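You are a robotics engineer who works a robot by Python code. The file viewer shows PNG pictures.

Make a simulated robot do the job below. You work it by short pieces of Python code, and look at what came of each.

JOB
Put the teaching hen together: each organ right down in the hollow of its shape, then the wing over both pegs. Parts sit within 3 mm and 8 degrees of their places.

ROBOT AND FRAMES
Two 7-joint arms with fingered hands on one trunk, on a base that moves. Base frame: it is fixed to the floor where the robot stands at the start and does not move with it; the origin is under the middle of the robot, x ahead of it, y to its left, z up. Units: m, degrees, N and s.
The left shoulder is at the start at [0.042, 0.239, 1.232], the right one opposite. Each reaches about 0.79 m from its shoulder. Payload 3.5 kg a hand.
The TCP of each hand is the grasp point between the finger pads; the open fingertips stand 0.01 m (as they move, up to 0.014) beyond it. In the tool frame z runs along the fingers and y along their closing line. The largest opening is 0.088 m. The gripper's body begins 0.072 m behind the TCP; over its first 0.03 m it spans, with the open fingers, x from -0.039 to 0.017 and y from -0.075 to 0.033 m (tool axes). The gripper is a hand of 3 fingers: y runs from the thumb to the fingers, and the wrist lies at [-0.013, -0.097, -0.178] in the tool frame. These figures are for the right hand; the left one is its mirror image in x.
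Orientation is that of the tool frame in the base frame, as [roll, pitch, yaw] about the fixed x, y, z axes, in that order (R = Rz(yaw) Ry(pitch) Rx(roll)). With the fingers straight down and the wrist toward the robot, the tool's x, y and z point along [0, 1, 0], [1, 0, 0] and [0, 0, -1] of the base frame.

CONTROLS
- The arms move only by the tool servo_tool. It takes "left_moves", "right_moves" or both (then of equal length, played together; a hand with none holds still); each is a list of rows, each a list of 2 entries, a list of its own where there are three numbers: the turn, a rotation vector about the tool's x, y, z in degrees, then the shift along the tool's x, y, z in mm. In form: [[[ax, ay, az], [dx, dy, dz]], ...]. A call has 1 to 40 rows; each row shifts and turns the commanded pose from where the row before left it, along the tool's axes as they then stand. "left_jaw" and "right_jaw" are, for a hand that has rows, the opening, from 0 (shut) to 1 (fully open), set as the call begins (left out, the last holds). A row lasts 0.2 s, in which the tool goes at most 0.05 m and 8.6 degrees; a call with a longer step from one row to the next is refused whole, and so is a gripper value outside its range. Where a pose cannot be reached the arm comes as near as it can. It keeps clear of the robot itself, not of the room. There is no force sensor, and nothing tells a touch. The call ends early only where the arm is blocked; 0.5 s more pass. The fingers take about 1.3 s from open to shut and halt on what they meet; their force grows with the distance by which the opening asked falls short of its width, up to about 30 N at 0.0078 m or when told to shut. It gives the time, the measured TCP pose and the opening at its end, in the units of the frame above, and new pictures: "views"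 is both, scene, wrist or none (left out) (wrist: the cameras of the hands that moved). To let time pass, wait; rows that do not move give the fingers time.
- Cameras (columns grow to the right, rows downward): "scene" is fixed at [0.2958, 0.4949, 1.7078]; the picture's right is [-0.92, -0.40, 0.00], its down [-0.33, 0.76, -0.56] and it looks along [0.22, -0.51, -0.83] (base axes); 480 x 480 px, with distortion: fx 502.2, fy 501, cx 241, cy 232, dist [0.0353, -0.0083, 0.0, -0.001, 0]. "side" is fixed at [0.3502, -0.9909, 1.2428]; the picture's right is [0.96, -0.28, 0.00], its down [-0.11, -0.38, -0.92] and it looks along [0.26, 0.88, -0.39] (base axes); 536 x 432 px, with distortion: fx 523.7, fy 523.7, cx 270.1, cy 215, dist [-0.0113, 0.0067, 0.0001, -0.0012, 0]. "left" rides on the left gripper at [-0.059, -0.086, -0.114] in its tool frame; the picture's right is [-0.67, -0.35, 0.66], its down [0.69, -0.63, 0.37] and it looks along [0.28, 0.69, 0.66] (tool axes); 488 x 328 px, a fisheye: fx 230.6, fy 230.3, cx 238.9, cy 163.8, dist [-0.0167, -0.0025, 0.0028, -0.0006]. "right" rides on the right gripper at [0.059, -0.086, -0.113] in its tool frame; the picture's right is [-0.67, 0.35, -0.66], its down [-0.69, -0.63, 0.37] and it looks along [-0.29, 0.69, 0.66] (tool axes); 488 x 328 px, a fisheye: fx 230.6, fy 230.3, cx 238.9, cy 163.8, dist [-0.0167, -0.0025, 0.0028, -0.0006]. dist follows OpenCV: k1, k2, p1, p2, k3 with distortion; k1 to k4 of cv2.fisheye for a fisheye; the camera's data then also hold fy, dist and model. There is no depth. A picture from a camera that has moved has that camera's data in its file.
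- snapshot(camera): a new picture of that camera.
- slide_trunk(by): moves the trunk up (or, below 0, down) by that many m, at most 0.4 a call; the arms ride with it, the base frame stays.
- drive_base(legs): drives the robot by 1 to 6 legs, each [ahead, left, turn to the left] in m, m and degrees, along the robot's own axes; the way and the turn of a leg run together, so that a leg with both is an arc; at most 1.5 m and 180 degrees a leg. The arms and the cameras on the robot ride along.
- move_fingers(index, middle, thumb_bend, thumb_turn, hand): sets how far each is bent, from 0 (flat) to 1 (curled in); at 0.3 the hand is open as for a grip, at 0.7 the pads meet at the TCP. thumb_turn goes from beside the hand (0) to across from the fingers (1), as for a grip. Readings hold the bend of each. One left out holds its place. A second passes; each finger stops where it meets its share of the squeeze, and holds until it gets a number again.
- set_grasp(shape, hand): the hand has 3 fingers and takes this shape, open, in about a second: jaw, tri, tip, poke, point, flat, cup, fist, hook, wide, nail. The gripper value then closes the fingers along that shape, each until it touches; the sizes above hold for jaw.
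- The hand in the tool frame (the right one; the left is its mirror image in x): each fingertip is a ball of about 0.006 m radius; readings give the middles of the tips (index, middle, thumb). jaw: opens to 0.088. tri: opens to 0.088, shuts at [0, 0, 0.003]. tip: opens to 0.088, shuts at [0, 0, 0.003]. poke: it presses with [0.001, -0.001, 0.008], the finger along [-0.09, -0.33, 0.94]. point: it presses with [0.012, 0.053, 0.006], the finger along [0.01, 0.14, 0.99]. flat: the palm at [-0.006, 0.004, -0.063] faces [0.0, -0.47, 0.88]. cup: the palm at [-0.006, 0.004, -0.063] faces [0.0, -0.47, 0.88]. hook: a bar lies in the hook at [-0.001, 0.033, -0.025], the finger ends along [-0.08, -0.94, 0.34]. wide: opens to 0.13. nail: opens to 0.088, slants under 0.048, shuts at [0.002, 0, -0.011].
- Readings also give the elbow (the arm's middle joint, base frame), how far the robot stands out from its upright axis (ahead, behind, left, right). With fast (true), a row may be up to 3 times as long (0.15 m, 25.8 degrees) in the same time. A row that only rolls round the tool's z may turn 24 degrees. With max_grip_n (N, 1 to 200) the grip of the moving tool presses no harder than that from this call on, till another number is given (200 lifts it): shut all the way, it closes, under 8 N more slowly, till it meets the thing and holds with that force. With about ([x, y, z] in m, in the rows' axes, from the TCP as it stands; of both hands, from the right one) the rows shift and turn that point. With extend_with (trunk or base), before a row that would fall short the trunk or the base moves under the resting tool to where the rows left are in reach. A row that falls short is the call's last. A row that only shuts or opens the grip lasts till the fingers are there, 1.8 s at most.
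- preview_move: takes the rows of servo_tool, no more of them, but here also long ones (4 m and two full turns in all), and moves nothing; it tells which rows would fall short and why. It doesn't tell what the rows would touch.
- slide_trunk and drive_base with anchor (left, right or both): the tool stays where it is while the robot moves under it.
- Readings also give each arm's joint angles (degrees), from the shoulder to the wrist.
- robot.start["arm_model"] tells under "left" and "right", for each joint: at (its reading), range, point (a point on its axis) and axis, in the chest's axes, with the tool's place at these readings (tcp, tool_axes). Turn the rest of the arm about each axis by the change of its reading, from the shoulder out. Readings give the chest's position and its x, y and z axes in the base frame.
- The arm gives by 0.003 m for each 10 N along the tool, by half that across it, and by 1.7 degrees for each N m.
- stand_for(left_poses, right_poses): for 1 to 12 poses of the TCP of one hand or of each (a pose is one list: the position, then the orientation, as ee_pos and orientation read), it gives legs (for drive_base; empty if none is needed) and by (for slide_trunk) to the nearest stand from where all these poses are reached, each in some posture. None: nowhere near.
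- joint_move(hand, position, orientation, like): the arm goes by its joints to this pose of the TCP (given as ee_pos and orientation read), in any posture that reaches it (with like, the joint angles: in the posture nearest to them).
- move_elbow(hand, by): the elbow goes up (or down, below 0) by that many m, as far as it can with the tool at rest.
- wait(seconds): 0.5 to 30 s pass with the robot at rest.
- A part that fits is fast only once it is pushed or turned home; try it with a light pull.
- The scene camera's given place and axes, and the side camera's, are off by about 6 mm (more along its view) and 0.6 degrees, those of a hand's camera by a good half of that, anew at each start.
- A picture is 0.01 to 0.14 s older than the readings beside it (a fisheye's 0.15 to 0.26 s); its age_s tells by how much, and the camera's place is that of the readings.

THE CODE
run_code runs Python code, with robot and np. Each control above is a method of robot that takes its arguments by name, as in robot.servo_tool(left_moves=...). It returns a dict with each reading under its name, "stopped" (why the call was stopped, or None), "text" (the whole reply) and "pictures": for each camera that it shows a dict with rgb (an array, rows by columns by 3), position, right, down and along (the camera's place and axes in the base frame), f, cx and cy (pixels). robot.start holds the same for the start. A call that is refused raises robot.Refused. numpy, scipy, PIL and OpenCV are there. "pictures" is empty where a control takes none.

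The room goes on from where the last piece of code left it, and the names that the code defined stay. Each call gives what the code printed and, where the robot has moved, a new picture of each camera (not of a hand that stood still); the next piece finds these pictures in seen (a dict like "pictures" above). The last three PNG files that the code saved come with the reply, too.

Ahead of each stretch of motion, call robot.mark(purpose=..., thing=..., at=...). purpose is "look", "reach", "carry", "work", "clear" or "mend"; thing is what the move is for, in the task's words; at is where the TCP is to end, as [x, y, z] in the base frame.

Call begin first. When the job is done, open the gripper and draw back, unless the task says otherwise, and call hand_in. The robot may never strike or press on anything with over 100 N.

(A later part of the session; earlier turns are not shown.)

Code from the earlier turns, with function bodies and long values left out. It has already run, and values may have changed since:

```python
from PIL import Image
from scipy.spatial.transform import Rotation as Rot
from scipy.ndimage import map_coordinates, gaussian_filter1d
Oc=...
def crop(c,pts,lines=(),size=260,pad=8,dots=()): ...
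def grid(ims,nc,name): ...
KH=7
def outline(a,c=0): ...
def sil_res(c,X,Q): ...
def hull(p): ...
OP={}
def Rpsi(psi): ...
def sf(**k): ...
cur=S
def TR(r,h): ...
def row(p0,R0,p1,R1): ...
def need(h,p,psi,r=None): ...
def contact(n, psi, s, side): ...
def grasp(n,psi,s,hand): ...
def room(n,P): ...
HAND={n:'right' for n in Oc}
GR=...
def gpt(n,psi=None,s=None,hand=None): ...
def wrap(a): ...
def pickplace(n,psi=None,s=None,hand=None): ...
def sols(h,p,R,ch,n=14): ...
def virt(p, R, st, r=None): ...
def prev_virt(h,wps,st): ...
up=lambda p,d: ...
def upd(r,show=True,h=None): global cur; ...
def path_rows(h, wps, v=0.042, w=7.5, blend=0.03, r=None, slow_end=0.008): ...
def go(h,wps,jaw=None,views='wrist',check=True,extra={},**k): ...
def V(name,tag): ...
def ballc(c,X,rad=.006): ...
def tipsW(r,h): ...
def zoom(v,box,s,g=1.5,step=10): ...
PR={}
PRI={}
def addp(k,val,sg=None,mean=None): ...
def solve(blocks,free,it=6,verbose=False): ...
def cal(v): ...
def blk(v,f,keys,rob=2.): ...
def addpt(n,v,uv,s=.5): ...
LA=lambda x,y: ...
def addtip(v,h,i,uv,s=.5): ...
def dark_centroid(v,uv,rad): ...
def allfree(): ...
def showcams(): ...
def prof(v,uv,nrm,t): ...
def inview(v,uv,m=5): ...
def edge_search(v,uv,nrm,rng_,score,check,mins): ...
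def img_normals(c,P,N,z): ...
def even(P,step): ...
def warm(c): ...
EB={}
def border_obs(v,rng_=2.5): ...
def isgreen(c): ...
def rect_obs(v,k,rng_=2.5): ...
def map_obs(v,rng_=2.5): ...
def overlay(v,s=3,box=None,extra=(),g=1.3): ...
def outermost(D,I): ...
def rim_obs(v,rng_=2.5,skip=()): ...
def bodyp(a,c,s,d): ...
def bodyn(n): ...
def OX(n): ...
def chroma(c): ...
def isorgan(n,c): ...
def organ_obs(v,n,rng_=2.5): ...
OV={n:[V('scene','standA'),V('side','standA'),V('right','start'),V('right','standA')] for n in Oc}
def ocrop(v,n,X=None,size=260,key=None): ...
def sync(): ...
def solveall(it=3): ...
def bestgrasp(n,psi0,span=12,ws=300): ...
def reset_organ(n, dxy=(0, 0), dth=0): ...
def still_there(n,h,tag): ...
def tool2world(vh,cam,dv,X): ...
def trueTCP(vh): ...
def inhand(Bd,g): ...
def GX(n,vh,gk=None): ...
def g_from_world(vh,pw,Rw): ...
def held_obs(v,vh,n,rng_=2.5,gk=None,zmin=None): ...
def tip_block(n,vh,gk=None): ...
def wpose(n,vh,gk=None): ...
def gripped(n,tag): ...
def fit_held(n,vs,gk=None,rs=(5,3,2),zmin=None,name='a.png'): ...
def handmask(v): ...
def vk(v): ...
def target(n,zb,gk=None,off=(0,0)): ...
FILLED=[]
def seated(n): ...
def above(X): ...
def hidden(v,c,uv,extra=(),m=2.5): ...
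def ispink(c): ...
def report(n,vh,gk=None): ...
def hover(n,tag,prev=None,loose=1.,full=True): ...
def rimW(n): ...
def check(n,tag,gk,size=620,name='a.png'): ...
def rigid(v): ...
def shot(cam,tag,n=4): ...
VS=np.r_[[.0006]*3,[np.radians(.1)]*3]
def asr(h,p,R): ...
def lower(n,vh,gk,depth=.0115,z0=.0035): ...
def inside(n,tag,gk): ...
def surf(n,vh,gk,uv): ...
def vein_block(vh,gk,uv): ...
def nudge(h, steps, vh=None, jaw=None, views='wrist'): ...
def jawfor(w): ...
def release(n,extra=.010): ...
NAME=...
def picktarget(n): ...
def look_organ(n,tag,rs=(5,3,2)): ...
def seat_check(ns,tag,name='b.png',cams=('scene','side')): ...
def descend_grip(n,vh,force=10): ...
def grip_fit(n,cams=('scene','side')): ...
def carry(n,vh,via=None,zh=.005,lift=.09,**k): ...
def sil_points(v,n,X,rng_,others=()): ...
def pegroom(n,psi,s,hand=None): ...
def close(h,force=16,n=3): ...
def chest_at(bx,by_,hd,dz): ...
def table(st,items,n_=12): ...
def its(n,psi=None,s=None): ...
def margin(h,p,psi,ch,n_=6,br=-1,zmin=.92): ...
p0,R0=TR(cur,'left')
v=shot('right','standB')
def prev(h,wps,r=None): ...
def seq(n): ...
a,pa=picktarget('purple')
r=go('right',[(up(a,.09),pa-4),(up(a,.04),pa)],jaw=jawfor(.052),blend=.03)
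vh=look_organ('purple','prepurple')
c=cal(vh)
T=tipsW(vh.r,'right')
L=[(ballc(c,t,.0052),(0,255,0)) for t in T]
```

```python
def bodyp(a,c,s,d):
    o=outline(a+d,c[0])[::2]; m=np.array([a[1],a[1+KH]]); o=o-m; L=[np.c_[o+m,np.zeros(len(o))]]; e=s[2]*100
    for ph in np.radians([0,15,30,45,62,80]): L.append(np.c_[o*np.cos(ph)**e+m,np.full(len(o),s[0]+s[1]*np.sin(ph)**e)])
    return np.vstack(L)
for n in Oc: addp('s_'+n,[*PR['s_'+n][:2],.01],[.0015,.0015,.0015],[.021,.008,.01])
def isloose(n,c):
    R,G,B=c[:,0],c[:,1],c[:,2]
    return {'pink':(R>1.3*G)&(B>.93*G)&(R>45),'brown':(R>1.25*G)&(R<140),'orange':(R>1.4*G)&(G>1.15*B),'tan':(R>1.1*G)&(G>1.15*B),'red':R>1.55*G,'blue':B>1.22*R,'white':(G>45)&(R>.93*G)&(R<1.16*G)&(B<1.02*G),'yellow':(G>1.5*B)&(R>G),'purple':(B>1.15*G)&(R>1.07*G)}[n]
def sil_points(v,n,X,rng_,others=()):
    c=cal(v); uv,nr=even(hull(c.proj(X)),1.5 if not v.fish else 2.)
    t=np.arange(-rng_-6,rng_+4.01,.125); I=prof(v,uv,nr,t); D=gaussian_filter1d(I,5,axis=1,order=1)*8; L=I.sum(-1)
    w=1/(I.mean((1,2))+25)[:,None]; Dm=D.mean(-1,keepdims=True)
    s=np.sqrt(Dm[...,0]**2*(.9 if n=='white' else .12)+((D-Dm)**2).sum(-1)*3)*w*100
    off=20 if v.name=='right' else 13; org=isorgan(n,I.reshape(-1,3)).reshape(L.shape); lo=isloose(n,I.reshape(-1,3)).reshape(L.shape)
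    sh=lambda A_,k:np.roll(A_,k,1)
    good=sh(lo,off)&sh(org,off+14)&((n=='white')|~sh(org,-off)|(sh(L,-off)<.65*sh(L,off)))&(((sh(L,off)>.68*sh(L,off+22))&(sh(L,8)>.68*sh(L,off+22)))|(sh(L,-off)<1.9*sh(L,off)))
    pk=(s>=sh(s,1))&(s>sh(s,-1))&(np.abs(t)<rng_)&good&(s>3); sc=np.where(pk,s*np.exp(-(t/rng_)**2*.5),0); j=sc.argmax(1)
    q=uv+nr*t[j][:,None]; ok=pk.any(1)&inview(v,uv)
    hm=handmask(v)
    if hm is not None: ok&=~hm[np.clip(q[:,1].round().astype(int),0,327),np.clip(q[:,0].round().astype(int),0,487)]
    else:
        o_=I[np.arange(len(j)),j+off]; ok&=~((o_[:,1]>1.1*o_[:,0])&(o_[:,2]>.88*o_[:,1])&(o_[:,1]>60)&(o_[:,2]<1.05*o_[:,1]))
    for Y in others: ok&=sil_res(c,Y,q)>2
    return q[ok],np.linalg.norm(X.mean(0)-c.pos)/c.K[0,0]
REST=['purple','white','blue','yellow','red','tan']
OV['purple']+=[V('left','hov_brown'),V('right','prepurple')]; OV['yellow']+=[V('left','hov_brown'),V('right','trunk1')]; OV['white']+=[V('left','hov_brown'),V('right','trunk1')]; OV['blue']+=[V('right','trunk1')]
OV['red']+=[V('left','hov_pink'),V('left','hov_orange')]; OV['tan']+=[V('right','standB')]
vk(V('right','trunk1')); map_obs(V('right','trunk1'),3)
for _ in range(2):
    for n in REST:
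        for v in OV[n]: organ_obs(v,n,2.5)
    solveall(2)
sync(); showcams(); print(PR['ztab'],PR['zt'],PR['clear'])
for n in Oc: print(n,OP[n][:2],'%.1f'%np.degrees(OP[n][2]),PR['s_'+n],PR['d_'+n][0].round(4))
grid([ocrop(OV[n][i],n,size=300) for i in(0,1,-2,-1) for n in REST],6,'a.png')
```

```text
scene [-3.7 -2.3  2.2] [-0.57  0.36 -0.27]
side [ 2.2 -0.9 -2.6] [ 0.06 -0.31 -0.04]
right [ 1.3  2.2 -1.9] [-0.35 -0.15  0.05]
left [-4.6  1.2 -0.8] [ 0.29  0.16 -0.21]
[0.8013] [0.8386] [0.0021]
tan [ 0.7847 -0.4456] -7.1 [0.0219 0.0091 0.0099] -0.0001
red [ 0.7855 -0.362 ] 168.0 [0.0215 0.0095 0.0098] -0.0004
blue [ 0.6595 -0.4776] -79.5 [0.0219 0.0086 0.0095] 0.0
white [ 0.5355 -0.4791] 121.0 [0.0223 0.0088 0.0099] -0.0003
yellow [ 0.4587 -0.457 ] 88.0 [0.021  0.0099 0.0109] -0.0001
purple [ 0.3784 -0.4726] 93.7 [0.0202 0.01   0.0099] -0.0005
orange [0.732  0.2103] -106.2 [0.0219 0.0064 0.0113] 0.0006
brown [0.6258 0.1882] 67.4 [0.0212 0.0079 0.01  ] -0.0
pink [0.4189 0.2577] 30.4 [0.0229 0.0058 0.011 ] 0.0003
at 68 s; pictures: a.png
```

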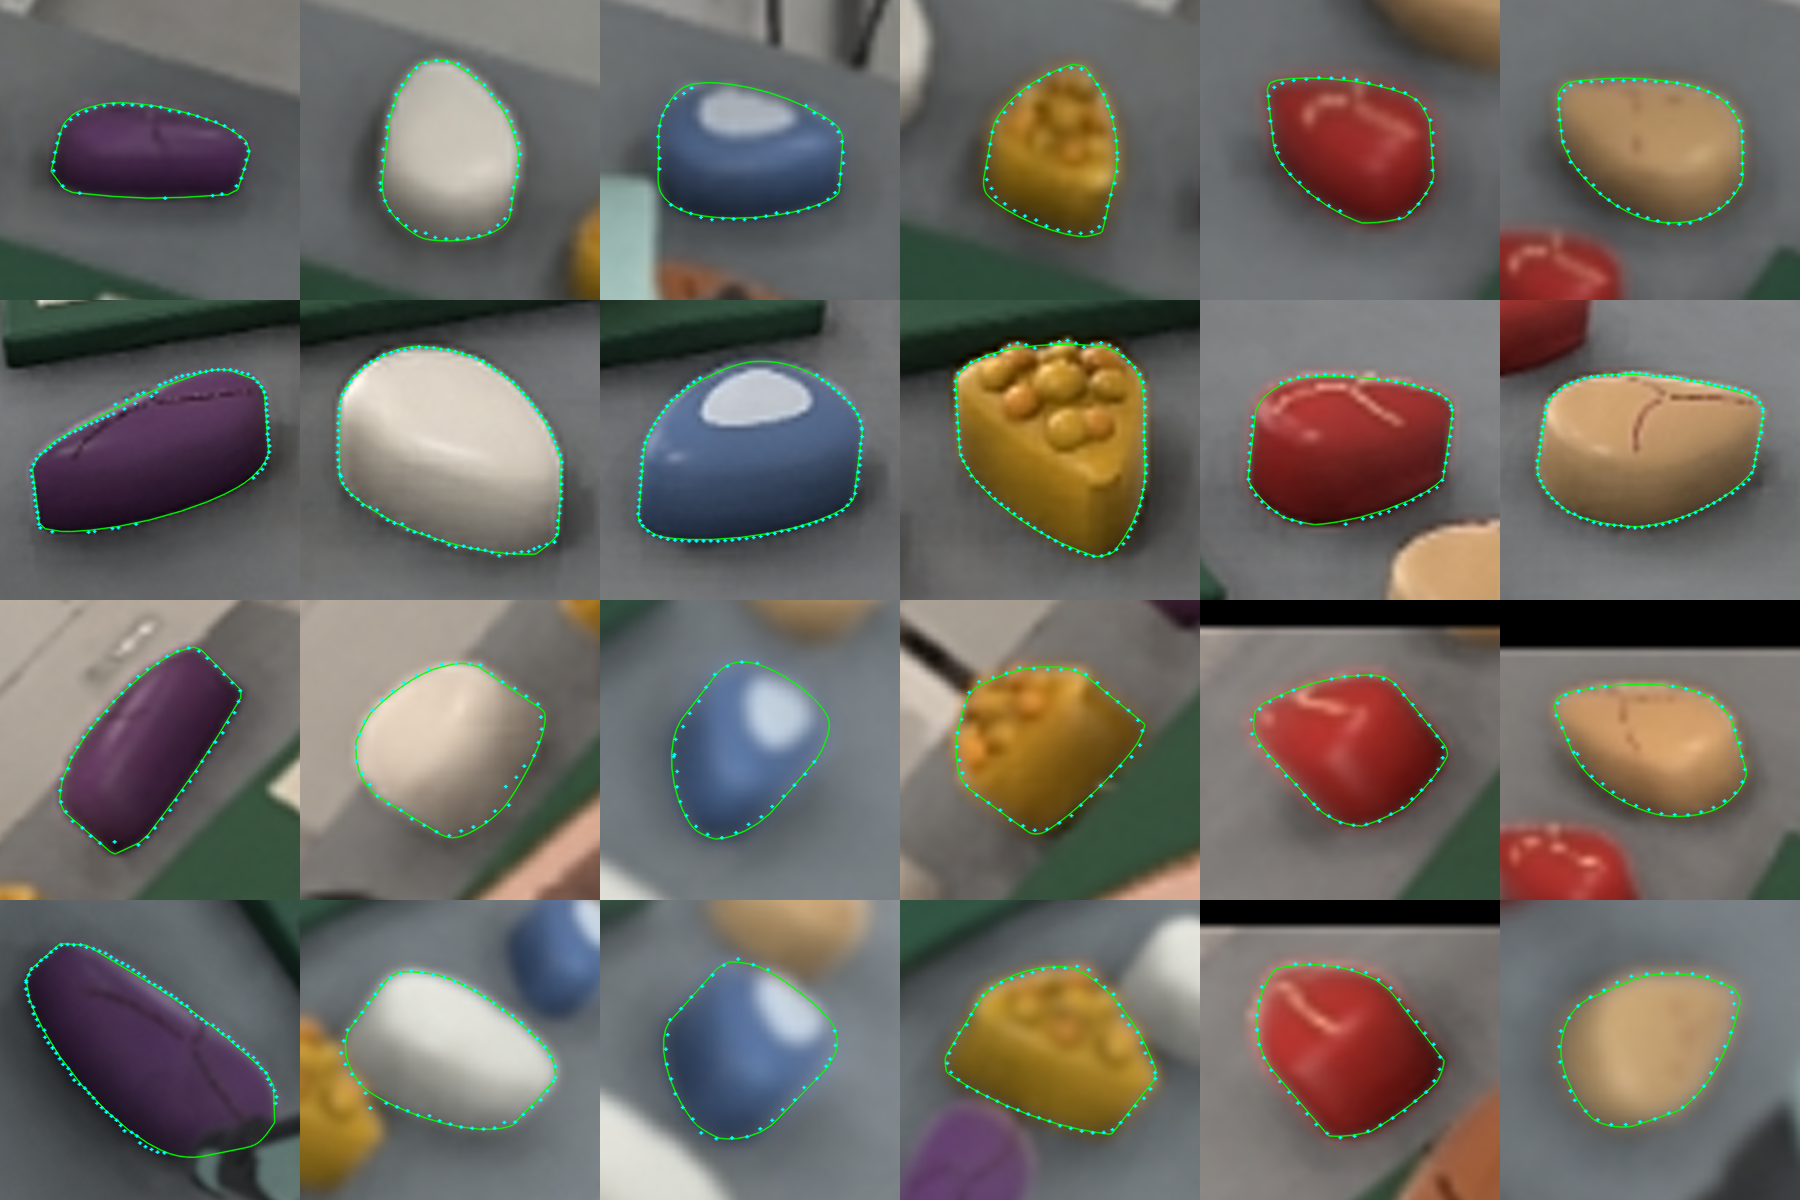

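```python
GR['purple']=bestgrasp('purple',10,4)
vh=descend_grip('purple',vh,16)
```

```text
purple psi 10.0 s -6 ang [1, 5, -4] df -0.4 ['white:15', 'peg1:43', 'peg1:51'] w 29.6
true TCP [ 0.386  -0.4708  0.8627]
right [0.3839, -0.4735, 0.8241] [-180.0, 0.0, -166.3] psi 103.7 w 0.0518 q [-18.1, 50.4, 16.3, 70.7, 125.4, -110.8, -84.6] elbow [0.1607, -0.4825, 1.1002]
  tips [[0.0049, 0.0316, 0.004], [-0.0094, 0.0317, 0.0028], [0.0003, -0.0316, 0.0029]]
  t 69.4 base [0.0407, -0.0223, 19.7] chest [0.0206, -0.0279, 1.2821] pitch 1.5
  rows 4 err mm [-0.6 -1.5  1.3] deg [-0.   -0.    0.03]
in place? 45 points, median miss 3.30 px
at 69 s; pictures: scene, right, side, a.png
```

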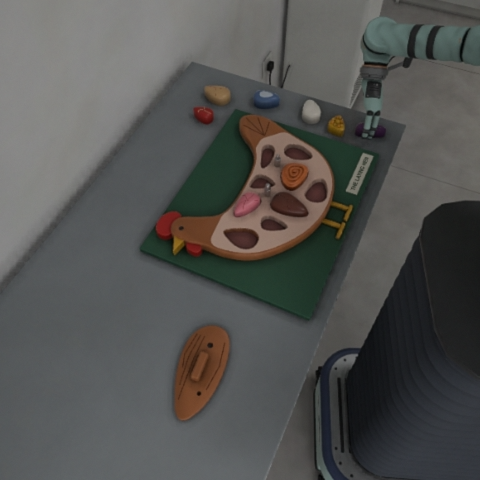

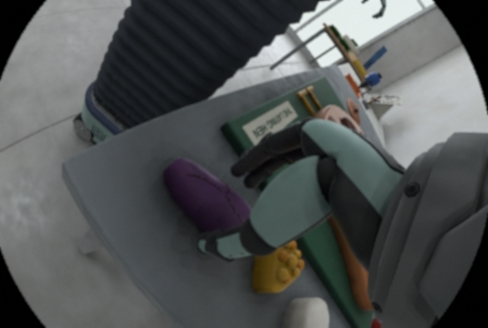

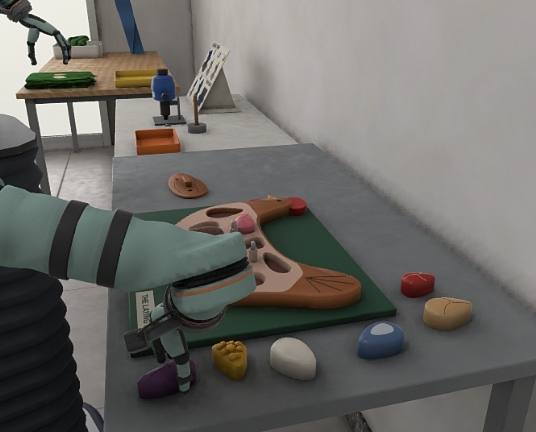

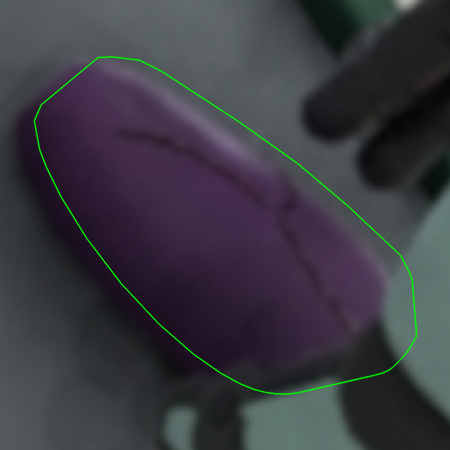

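```python
v=V('right','at_purple'); vs=[shot(k,'at_purple') for k in['scene','side']]+[v]; v.occ=[]; v.filled=list(FILLED)
print('reading',cur['right_ee_pos'],'avg',v.r['right_ee_pos'])
PRI[vk(v)]=(np.zeros(6),VS*2.5)
for rg_ in(7,4,2.5):
    map_obs(v,rg_); organ_obs(v,'purple',rg_); organ_obs(v,'yellow',rg_); solve(list(EB.values()),[vk(v)],3)
print(PR[vk(v)]*[1000,1000,1000,57,57,57],trueTCP(v)[0])
ims=[]
for u in vs:
    c=cal(u); h=hull(c.proj(OX('purple'))); p,R=trueTCP(v); T=p+np.array(cur['right_fingertips'])@R.T
    ims.append(crop(c,h,[(h,(0,255,0))]+[(ballc(c,t,.0052),(255,255,0)) for t in T],600,14))
grid(ims,3,'a.png'); Image.fromarray(overlay(v,4,(50,60,350,328),[(hull(cal(v).proj(OX(n))),(255,255,0)) for n in('purple','yellow','white')],1.6)).save('b.png')
```

```text
reading [0.3839, -0.4735, 0.8241] avg [0.3842975281285409, -0.47265335791080115, 0.8241339013701833]
[ 4.0537 -1.0644 -1.2017  0.1152  0.0646  0.03  ] [ 0.3858 -0.4713  0.8278]
at 69 s; pictures: a.png, b.png
```

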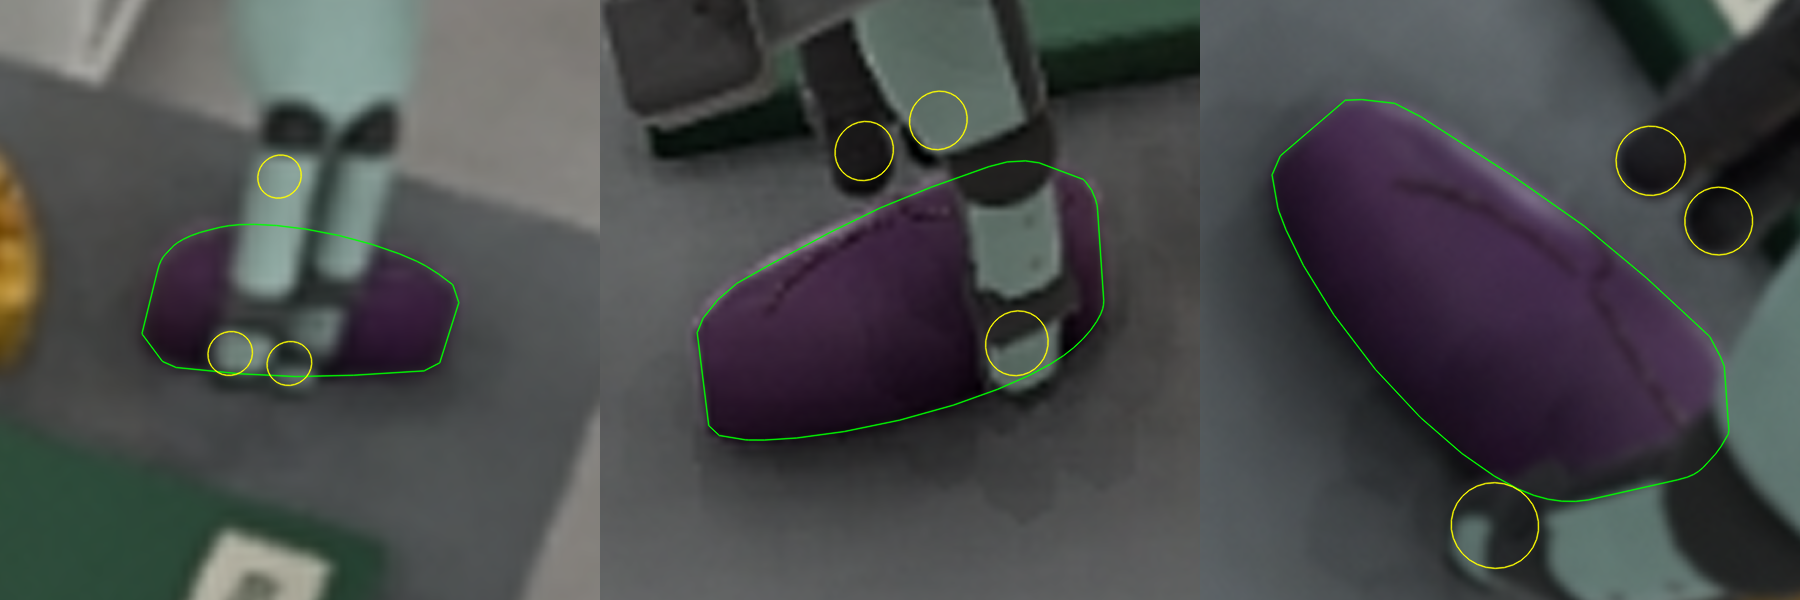

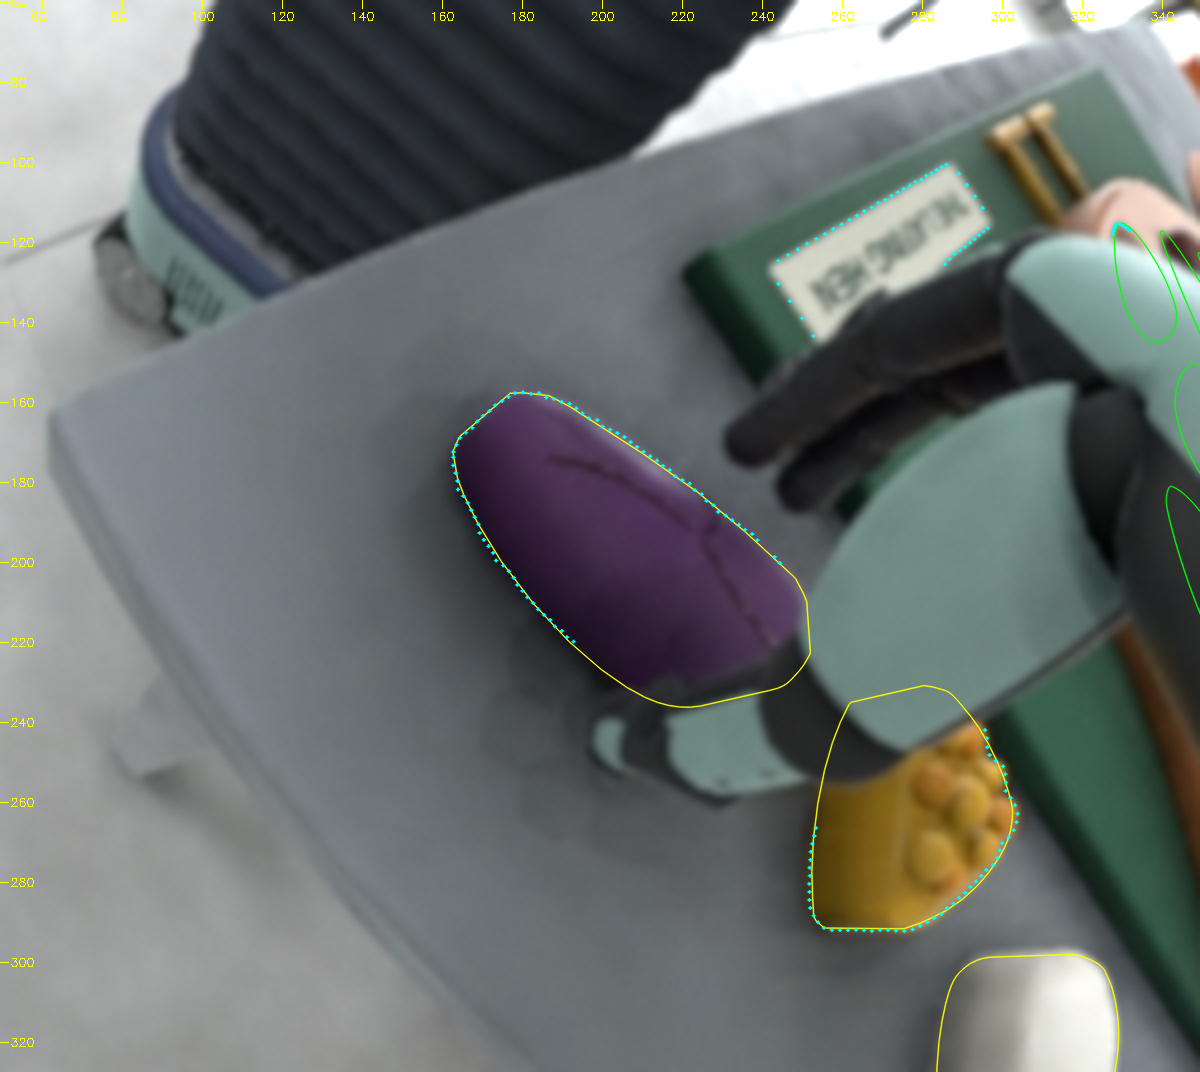

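```python
Z0=[[0,0,0],[0,0,0]]
for k in PR:
    if k.startswith('v_') and 'grip' not in k and 'start' not in k and k!='v_none': PRI[k]=(np.zeros(6),np.r_[[.0013]*3,[np.radians(.15)]*3])
PRI['v_right_at_purple']=(np.zeros(6),VS*4)
def go(h,wps,jaw=None,views='wrist',check=True,extra={},settle=2,**k):
    rows=path_rows(h,wps,**k)+[Z0]*settle
    if check:
        pv=robot.preview_move(**{h+'_moves':rows[:40]})
        if 'every row is in reach' not in pv['text'].split('\n')[0]: print('NOT MOVED:',pv['text']); return None
    assert len(rows)<=40,len(rows)
    kw={h+'_moves':rows,**extra}
    if views: kw['views']=views
    if jaw is not None: kw[h+'_jaw']=float(jaw)
    r=robot.servo_tool(**kw); upd(r,h=h)
    p,R=wps[-1]; R=Rpsi(R) if np.isscalar(R) else R; pm,Rm=TR(r,h)
    print('  rows',len(rows),'err mm',((pm-p)*1000).round(1),'deg',np.degrees(Rot.from_matrix(Rm@R.T).as_rotvec()).round(2))
    return r
r=upd(robot.servo_tool(right_moves=[[[0,0,0],[0,0,2.]]]+[Z0]*6,right_jaw=0.,max_grip_n=16),h='right')
vh=grip_fit('purple'); print(trueTCP(vh)[0])
```

```text
right [0.3839, -0.4719, 0.8222] [-179.9, 0.0, -166.3] psi 103.7 w 0.0211 q [-17.9, 50.2, 16.1, 70.4, 125.0, -110.6, -84.8] elbow [0.161, -0.4811, 1.1004]
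  tips [[0.0057, 0.0153, 0.0029], [-0.0096, 0.0165, 0.0028], [-0.0001, -0.0204, 0.0033]]
  t 71.3 base [0.0407, -0.0223, 19.7] chest [0.0206, -0.028, 1.2821] pitch 1.5
in hand [ 6.1 -0.9 20.1] [  0.7  -0.4 -10.6] moved [ 0.2  0.3 -0.4] [ 1.1 -0.3 -2.2] sd [0.17 0.28 0.31] [0.57 0.43 0.44] tips [-0.9 -0.5] view [0.2 1.7 0.3] [0.14 0.04 0.03]
[ 0.3856 -0.4719  0.8215]
at 71 s; pictures: scene, right, side, a.png
```

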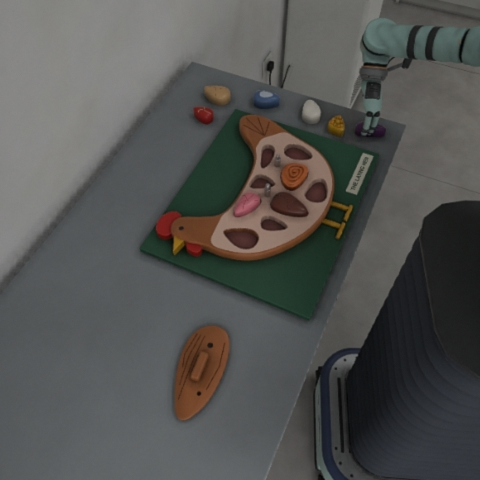

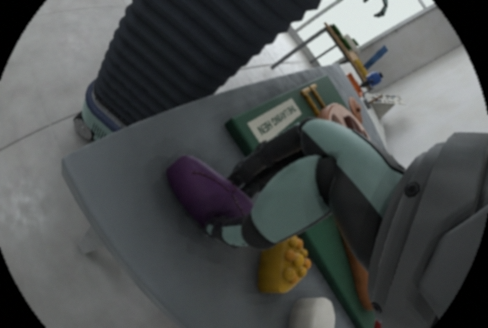

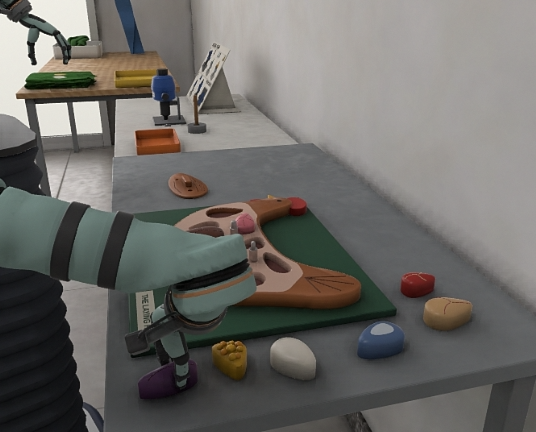

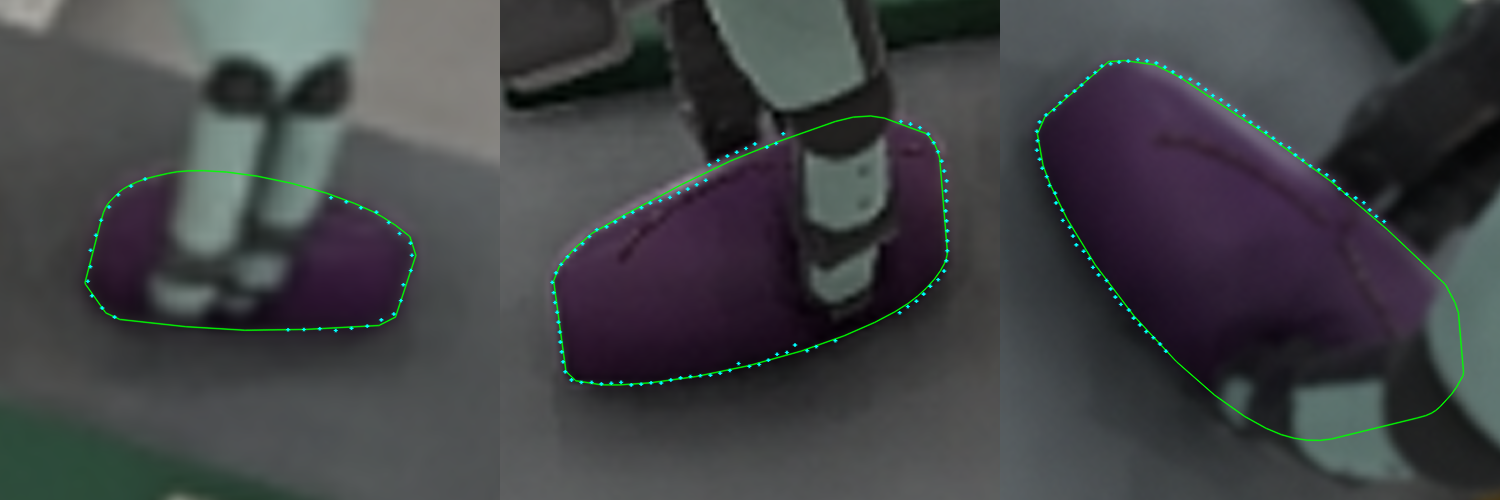

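```python
solveall(2); sync()
r=carry('purple',vh,zh=.006)
vh,gk=hover('purple','hov_purple'); check('purple','hov_purple',gk,name='c.png')
```

```text
right [0.5762, -0.2768, 0.8658] [179.8, -0.6, 100.6] psi 10.6 w 0.0197 q [-1.8, 34.8, 3.6, 99.3, 47.5, -70.2, 32.1] elbow [0.212, -0.3975, 1.0348]
  tips [[0.0046, 0.0145, 0.0046], [-0.0085, 0.0157, 0.003], [-0.0001, -0.0204, 0.0033]]
  t 75.3 base [0.0407, -0.0223, 19.7] chest [0.0216, -0.0268, 1.283] pitch 1.5
  rows 20 err mm [-1.4  0.4  1. ] deg [0.28 0.27 0.07]
in hand [ 6.4 -1.4 20.4] [ 1.   1.3 -9.8] moved [ 0.5 -0.4  0.2] [0.6 1.5 0.7] sd [0.33 0.24 0.3 ] [1.06 0.75 0.55] tips [-0.8 -0.7] view [-0.1 -0.5 -0. ] [-0.17  0.03 -0.09]
purple off mm [-1.2  1.6] bottom over top mm 5.4..8.0 rot [1.9 1.1 1. ] gap -0.7..5.1
scene [-3.9 -2.4  1.8] [-0.56  0.34 -0.27]
side [ 2.  -0.9 -2.8] [ 0.06 -0.31 -0.05]
right [ 1.3  2.3 -2.3] [-0.35 -0.12  0.02]
left [-4.5  1.4 -0.9] [ 0.27  0.14 -0.21]
at 75 s; pictures: scene, right, side, a.png, b.png, c.png
```

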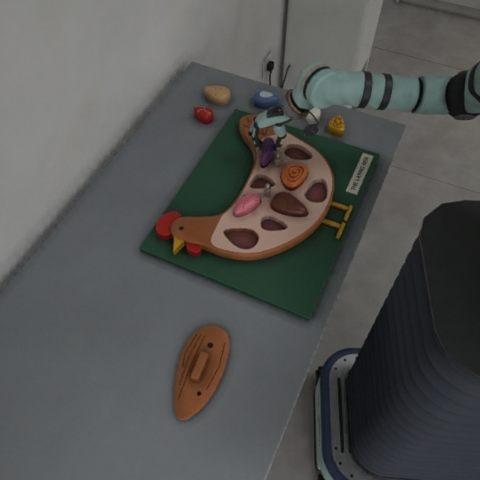

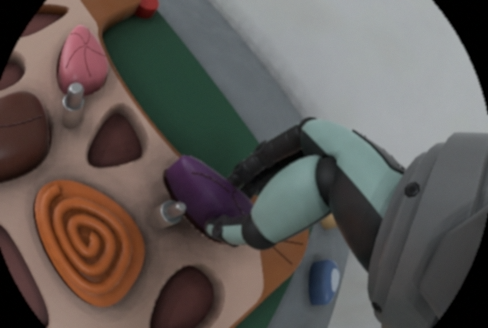

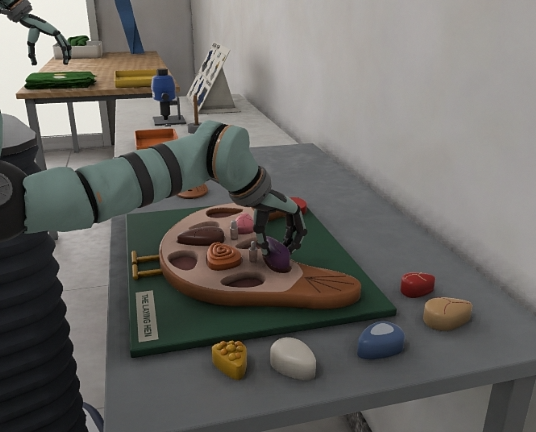

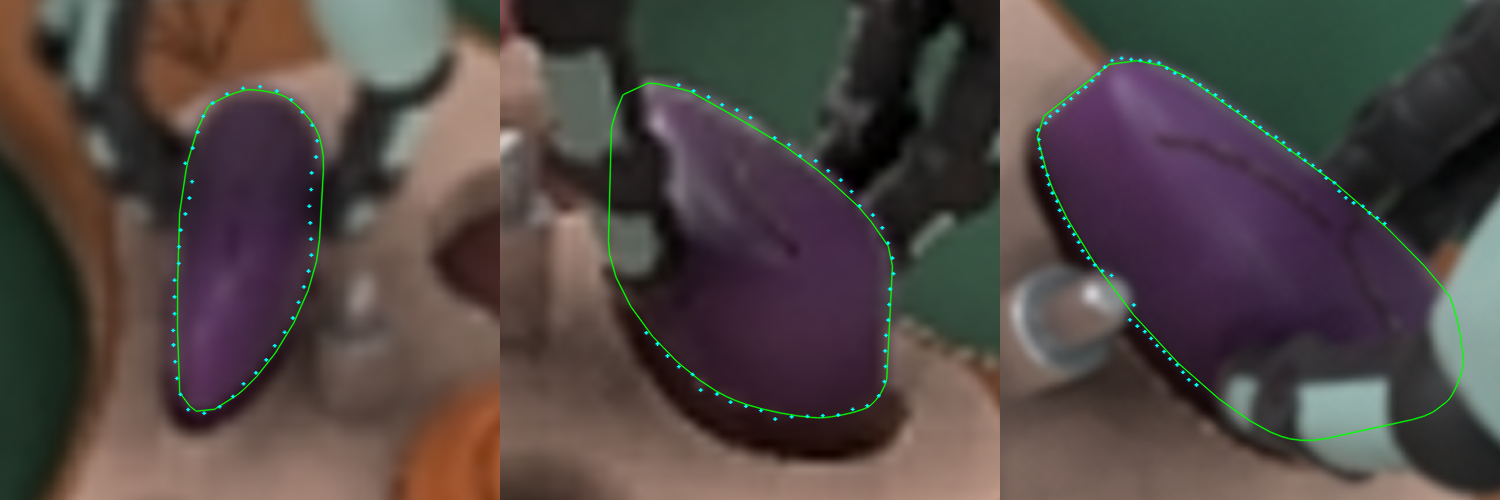

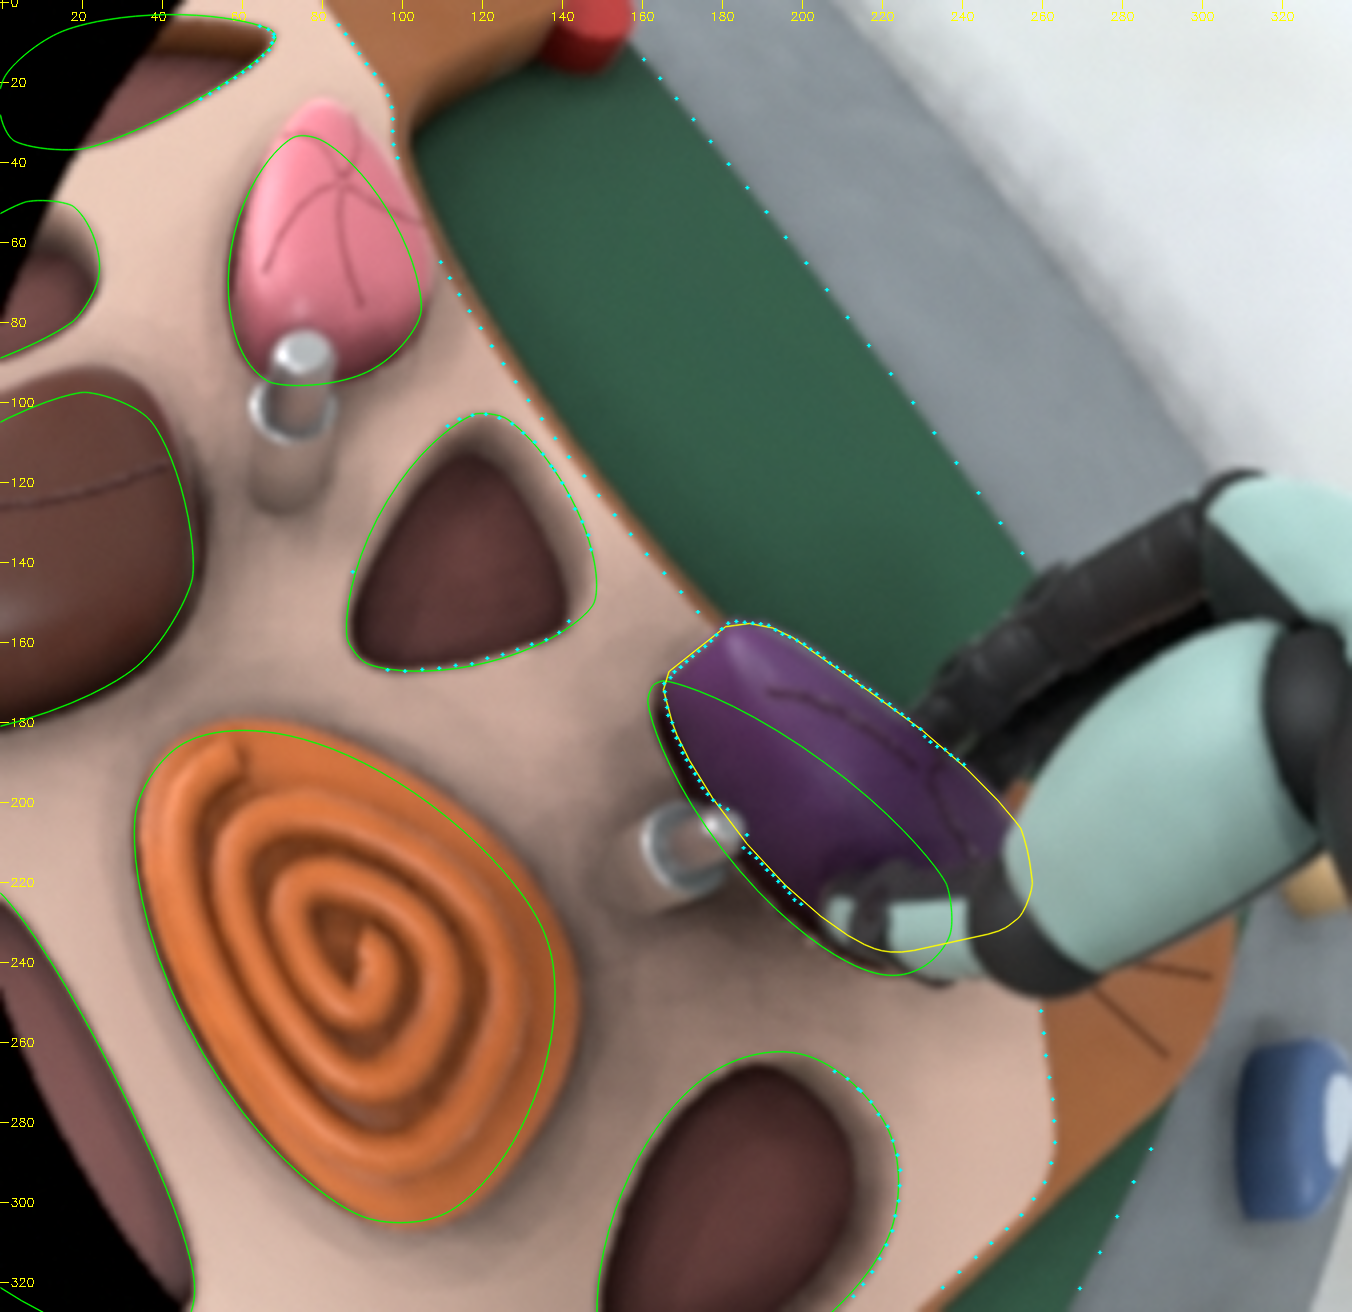

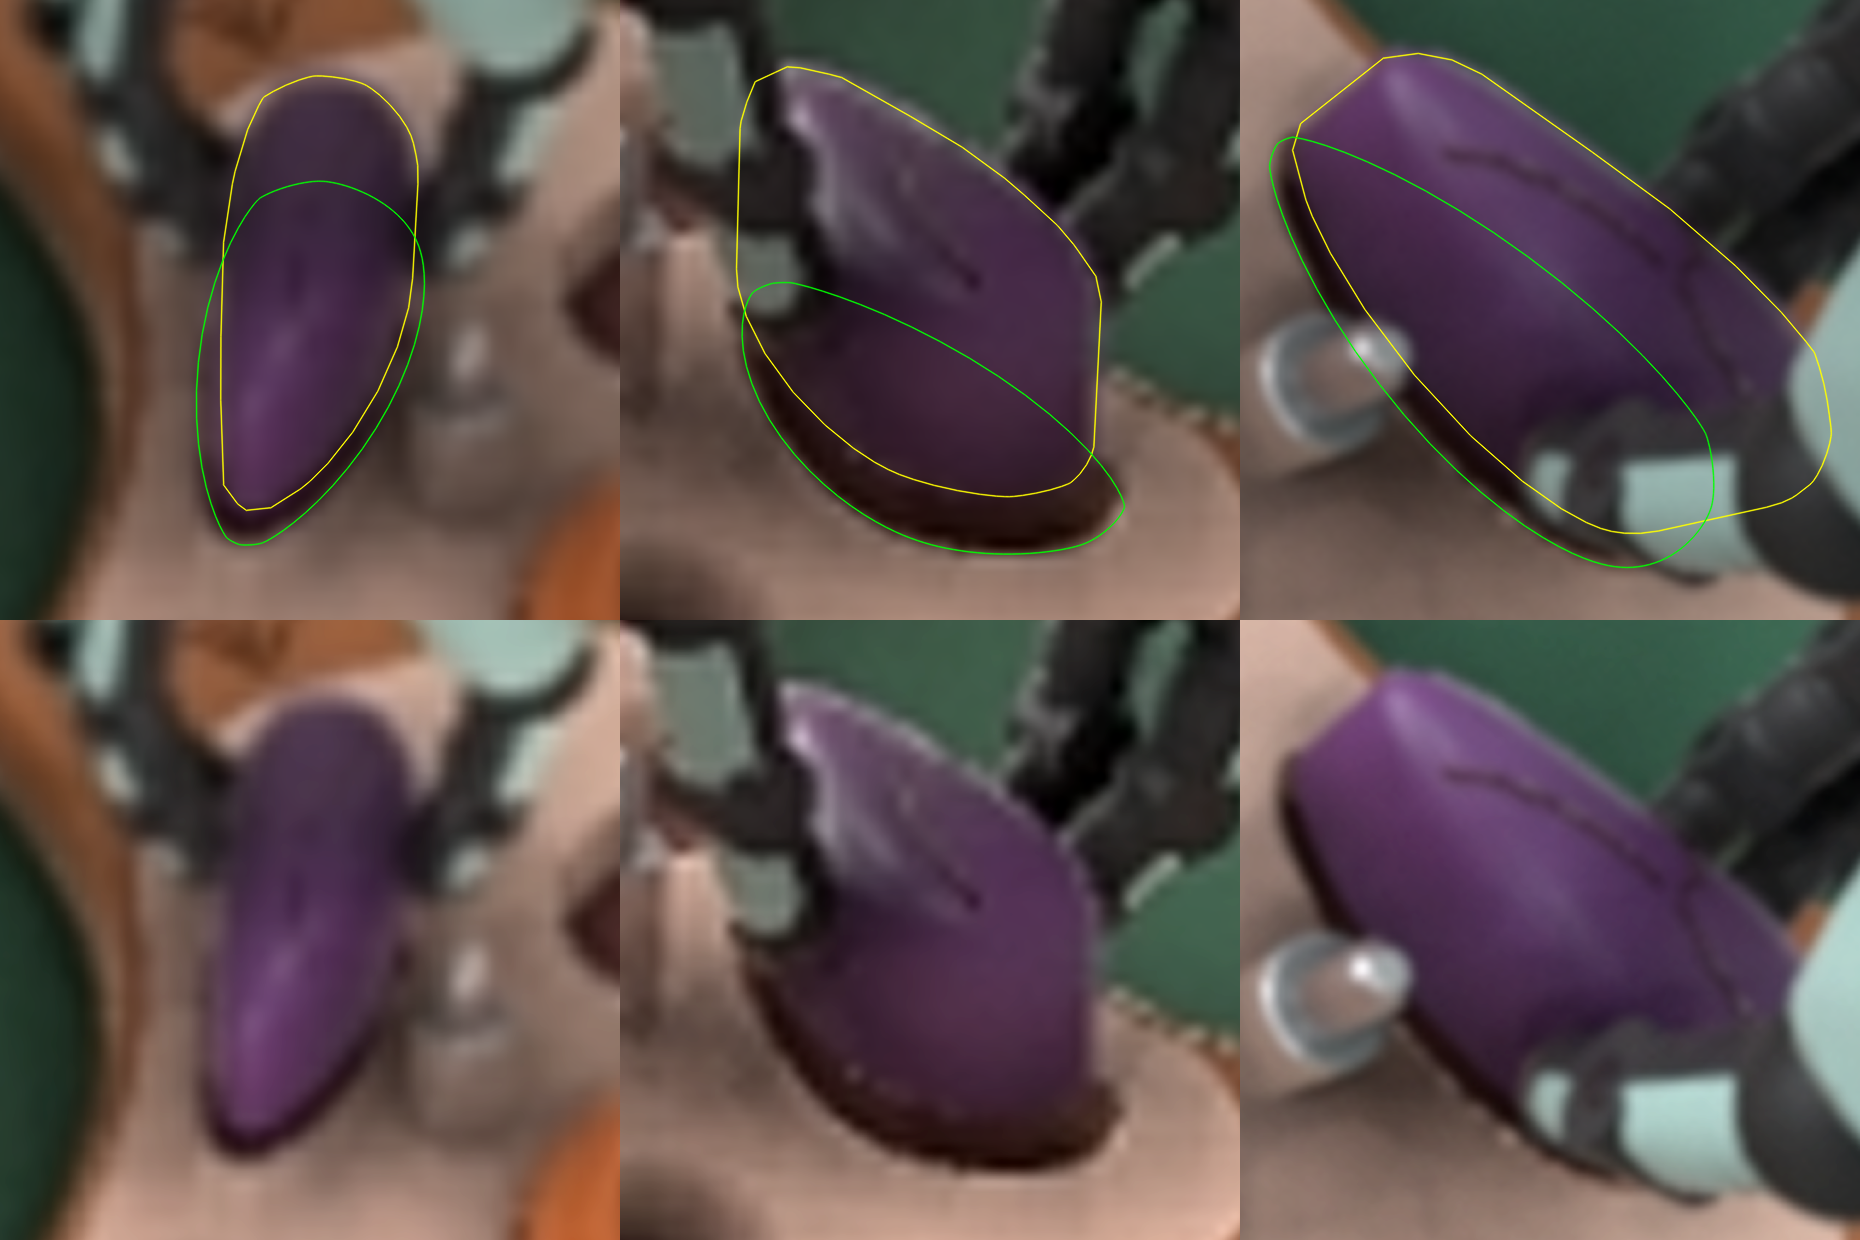

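```python
def lower(n,vh,gk,depth=.0115,z0=.004,tipgap=.0005):
    h=HAND[n]; st=asr(h,*trueTCP(vh)); p0,R0=TR(st,h); p1,R1=target(n,PR['zt'][0]+z0,gk); p2,_=target(n,PR['zt'][0]-depth,gk)
    cl=(p2+np.array(cur[h+'_fingertips'])@R1.T)[:,2]-.006-PR['zt'][0]; lift=max(0,tipgap-cl.min()); p2[2]+=lift; print('depth %.1f'%((depth-lift)*1000),'tip clearance mm',((cl+lift)*1000).round(1))
    m=max(1,int(np.ceil(np.degrees(Rot.from_matrix(R0.T@R1).magnitude())/3)),int(np.ceil(np.linalg.norm(p1-p0)/.004)))
    rr=row(p0,R0,p1,R1); rows=[[[x/m for x in rr[0]],[x/m for x in rr[1]]]]*m
    d=R1.T@(p2-p1)*1000
    for f in(.12,.2,.26,.26,.16): rows.append([[0,0,0],list(map(float,d*f))])
    r=robot.servo_tool(**{h+'_moves':rows+[Z0]*2},views='wrist'); upd(r,h=h); print('  aim',p2,'err',((TR(r,h)[0]-p2)*1000).round(1)); return r
PR[gk][3]*=.7
r=lower('purple',vh,gk)
vh,g2=inside('purple','in_purple',gk); print(trueTCP(vh)[0]); report('purple',vh,gk)
```

```text
depth 9.6 tip clearance mm [0.5 2.4 1.5]
right [0.5774, -0.2768, 0.8505] [179.4, 1.6, 99.8] psi 9.8 w 0.0192 q [-1.8, 33.2, 2.4, 97.5, 42.2, -67.8, 32.1] elbow [0.2072, -0.3922, 1.0316]
  tips [[0.0055, 0.014, 0.0041], [-0.0085, 0.0157, 0.003], [-0.0001, -0.0204, 0.0033]]
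  t 77.0 base [0.0407, -0.0223, 19.7] chest [0.0214, -0.0267, 1.283] pitch 1.5
  aim [ 0.5779 -0.2771  0.8496] err [-0.5  0.3  0.9]
in hand [ 6.2 -1.7 20.2] [ 0.5  0.7 -9.8] moved [-0.2 -0.4 -0.2] [-0.2 -0.6 -0. ] sd [0.31 0.42 0.36] [1.2  0.94 0.64] tips [-1.4 -0.1] view [-0.6 -0.6  1.8] [-0.13 -0.1  -0.07]
purple off mm [ 0.5 -0.3] bottom over top mm -9.8..-8.8 rot [-0.7 -0.4  0.1] gap 0.2..4.2
[ 0.5786 -0.277   0.8497]
purple off mm [0.8 0. ] bottom over top mm -9.6..-9.4 rot [-0.2 -0.1  0.1] gap -0.2..3.9
at 77 s; pictures: scene, right, side, a.png
```

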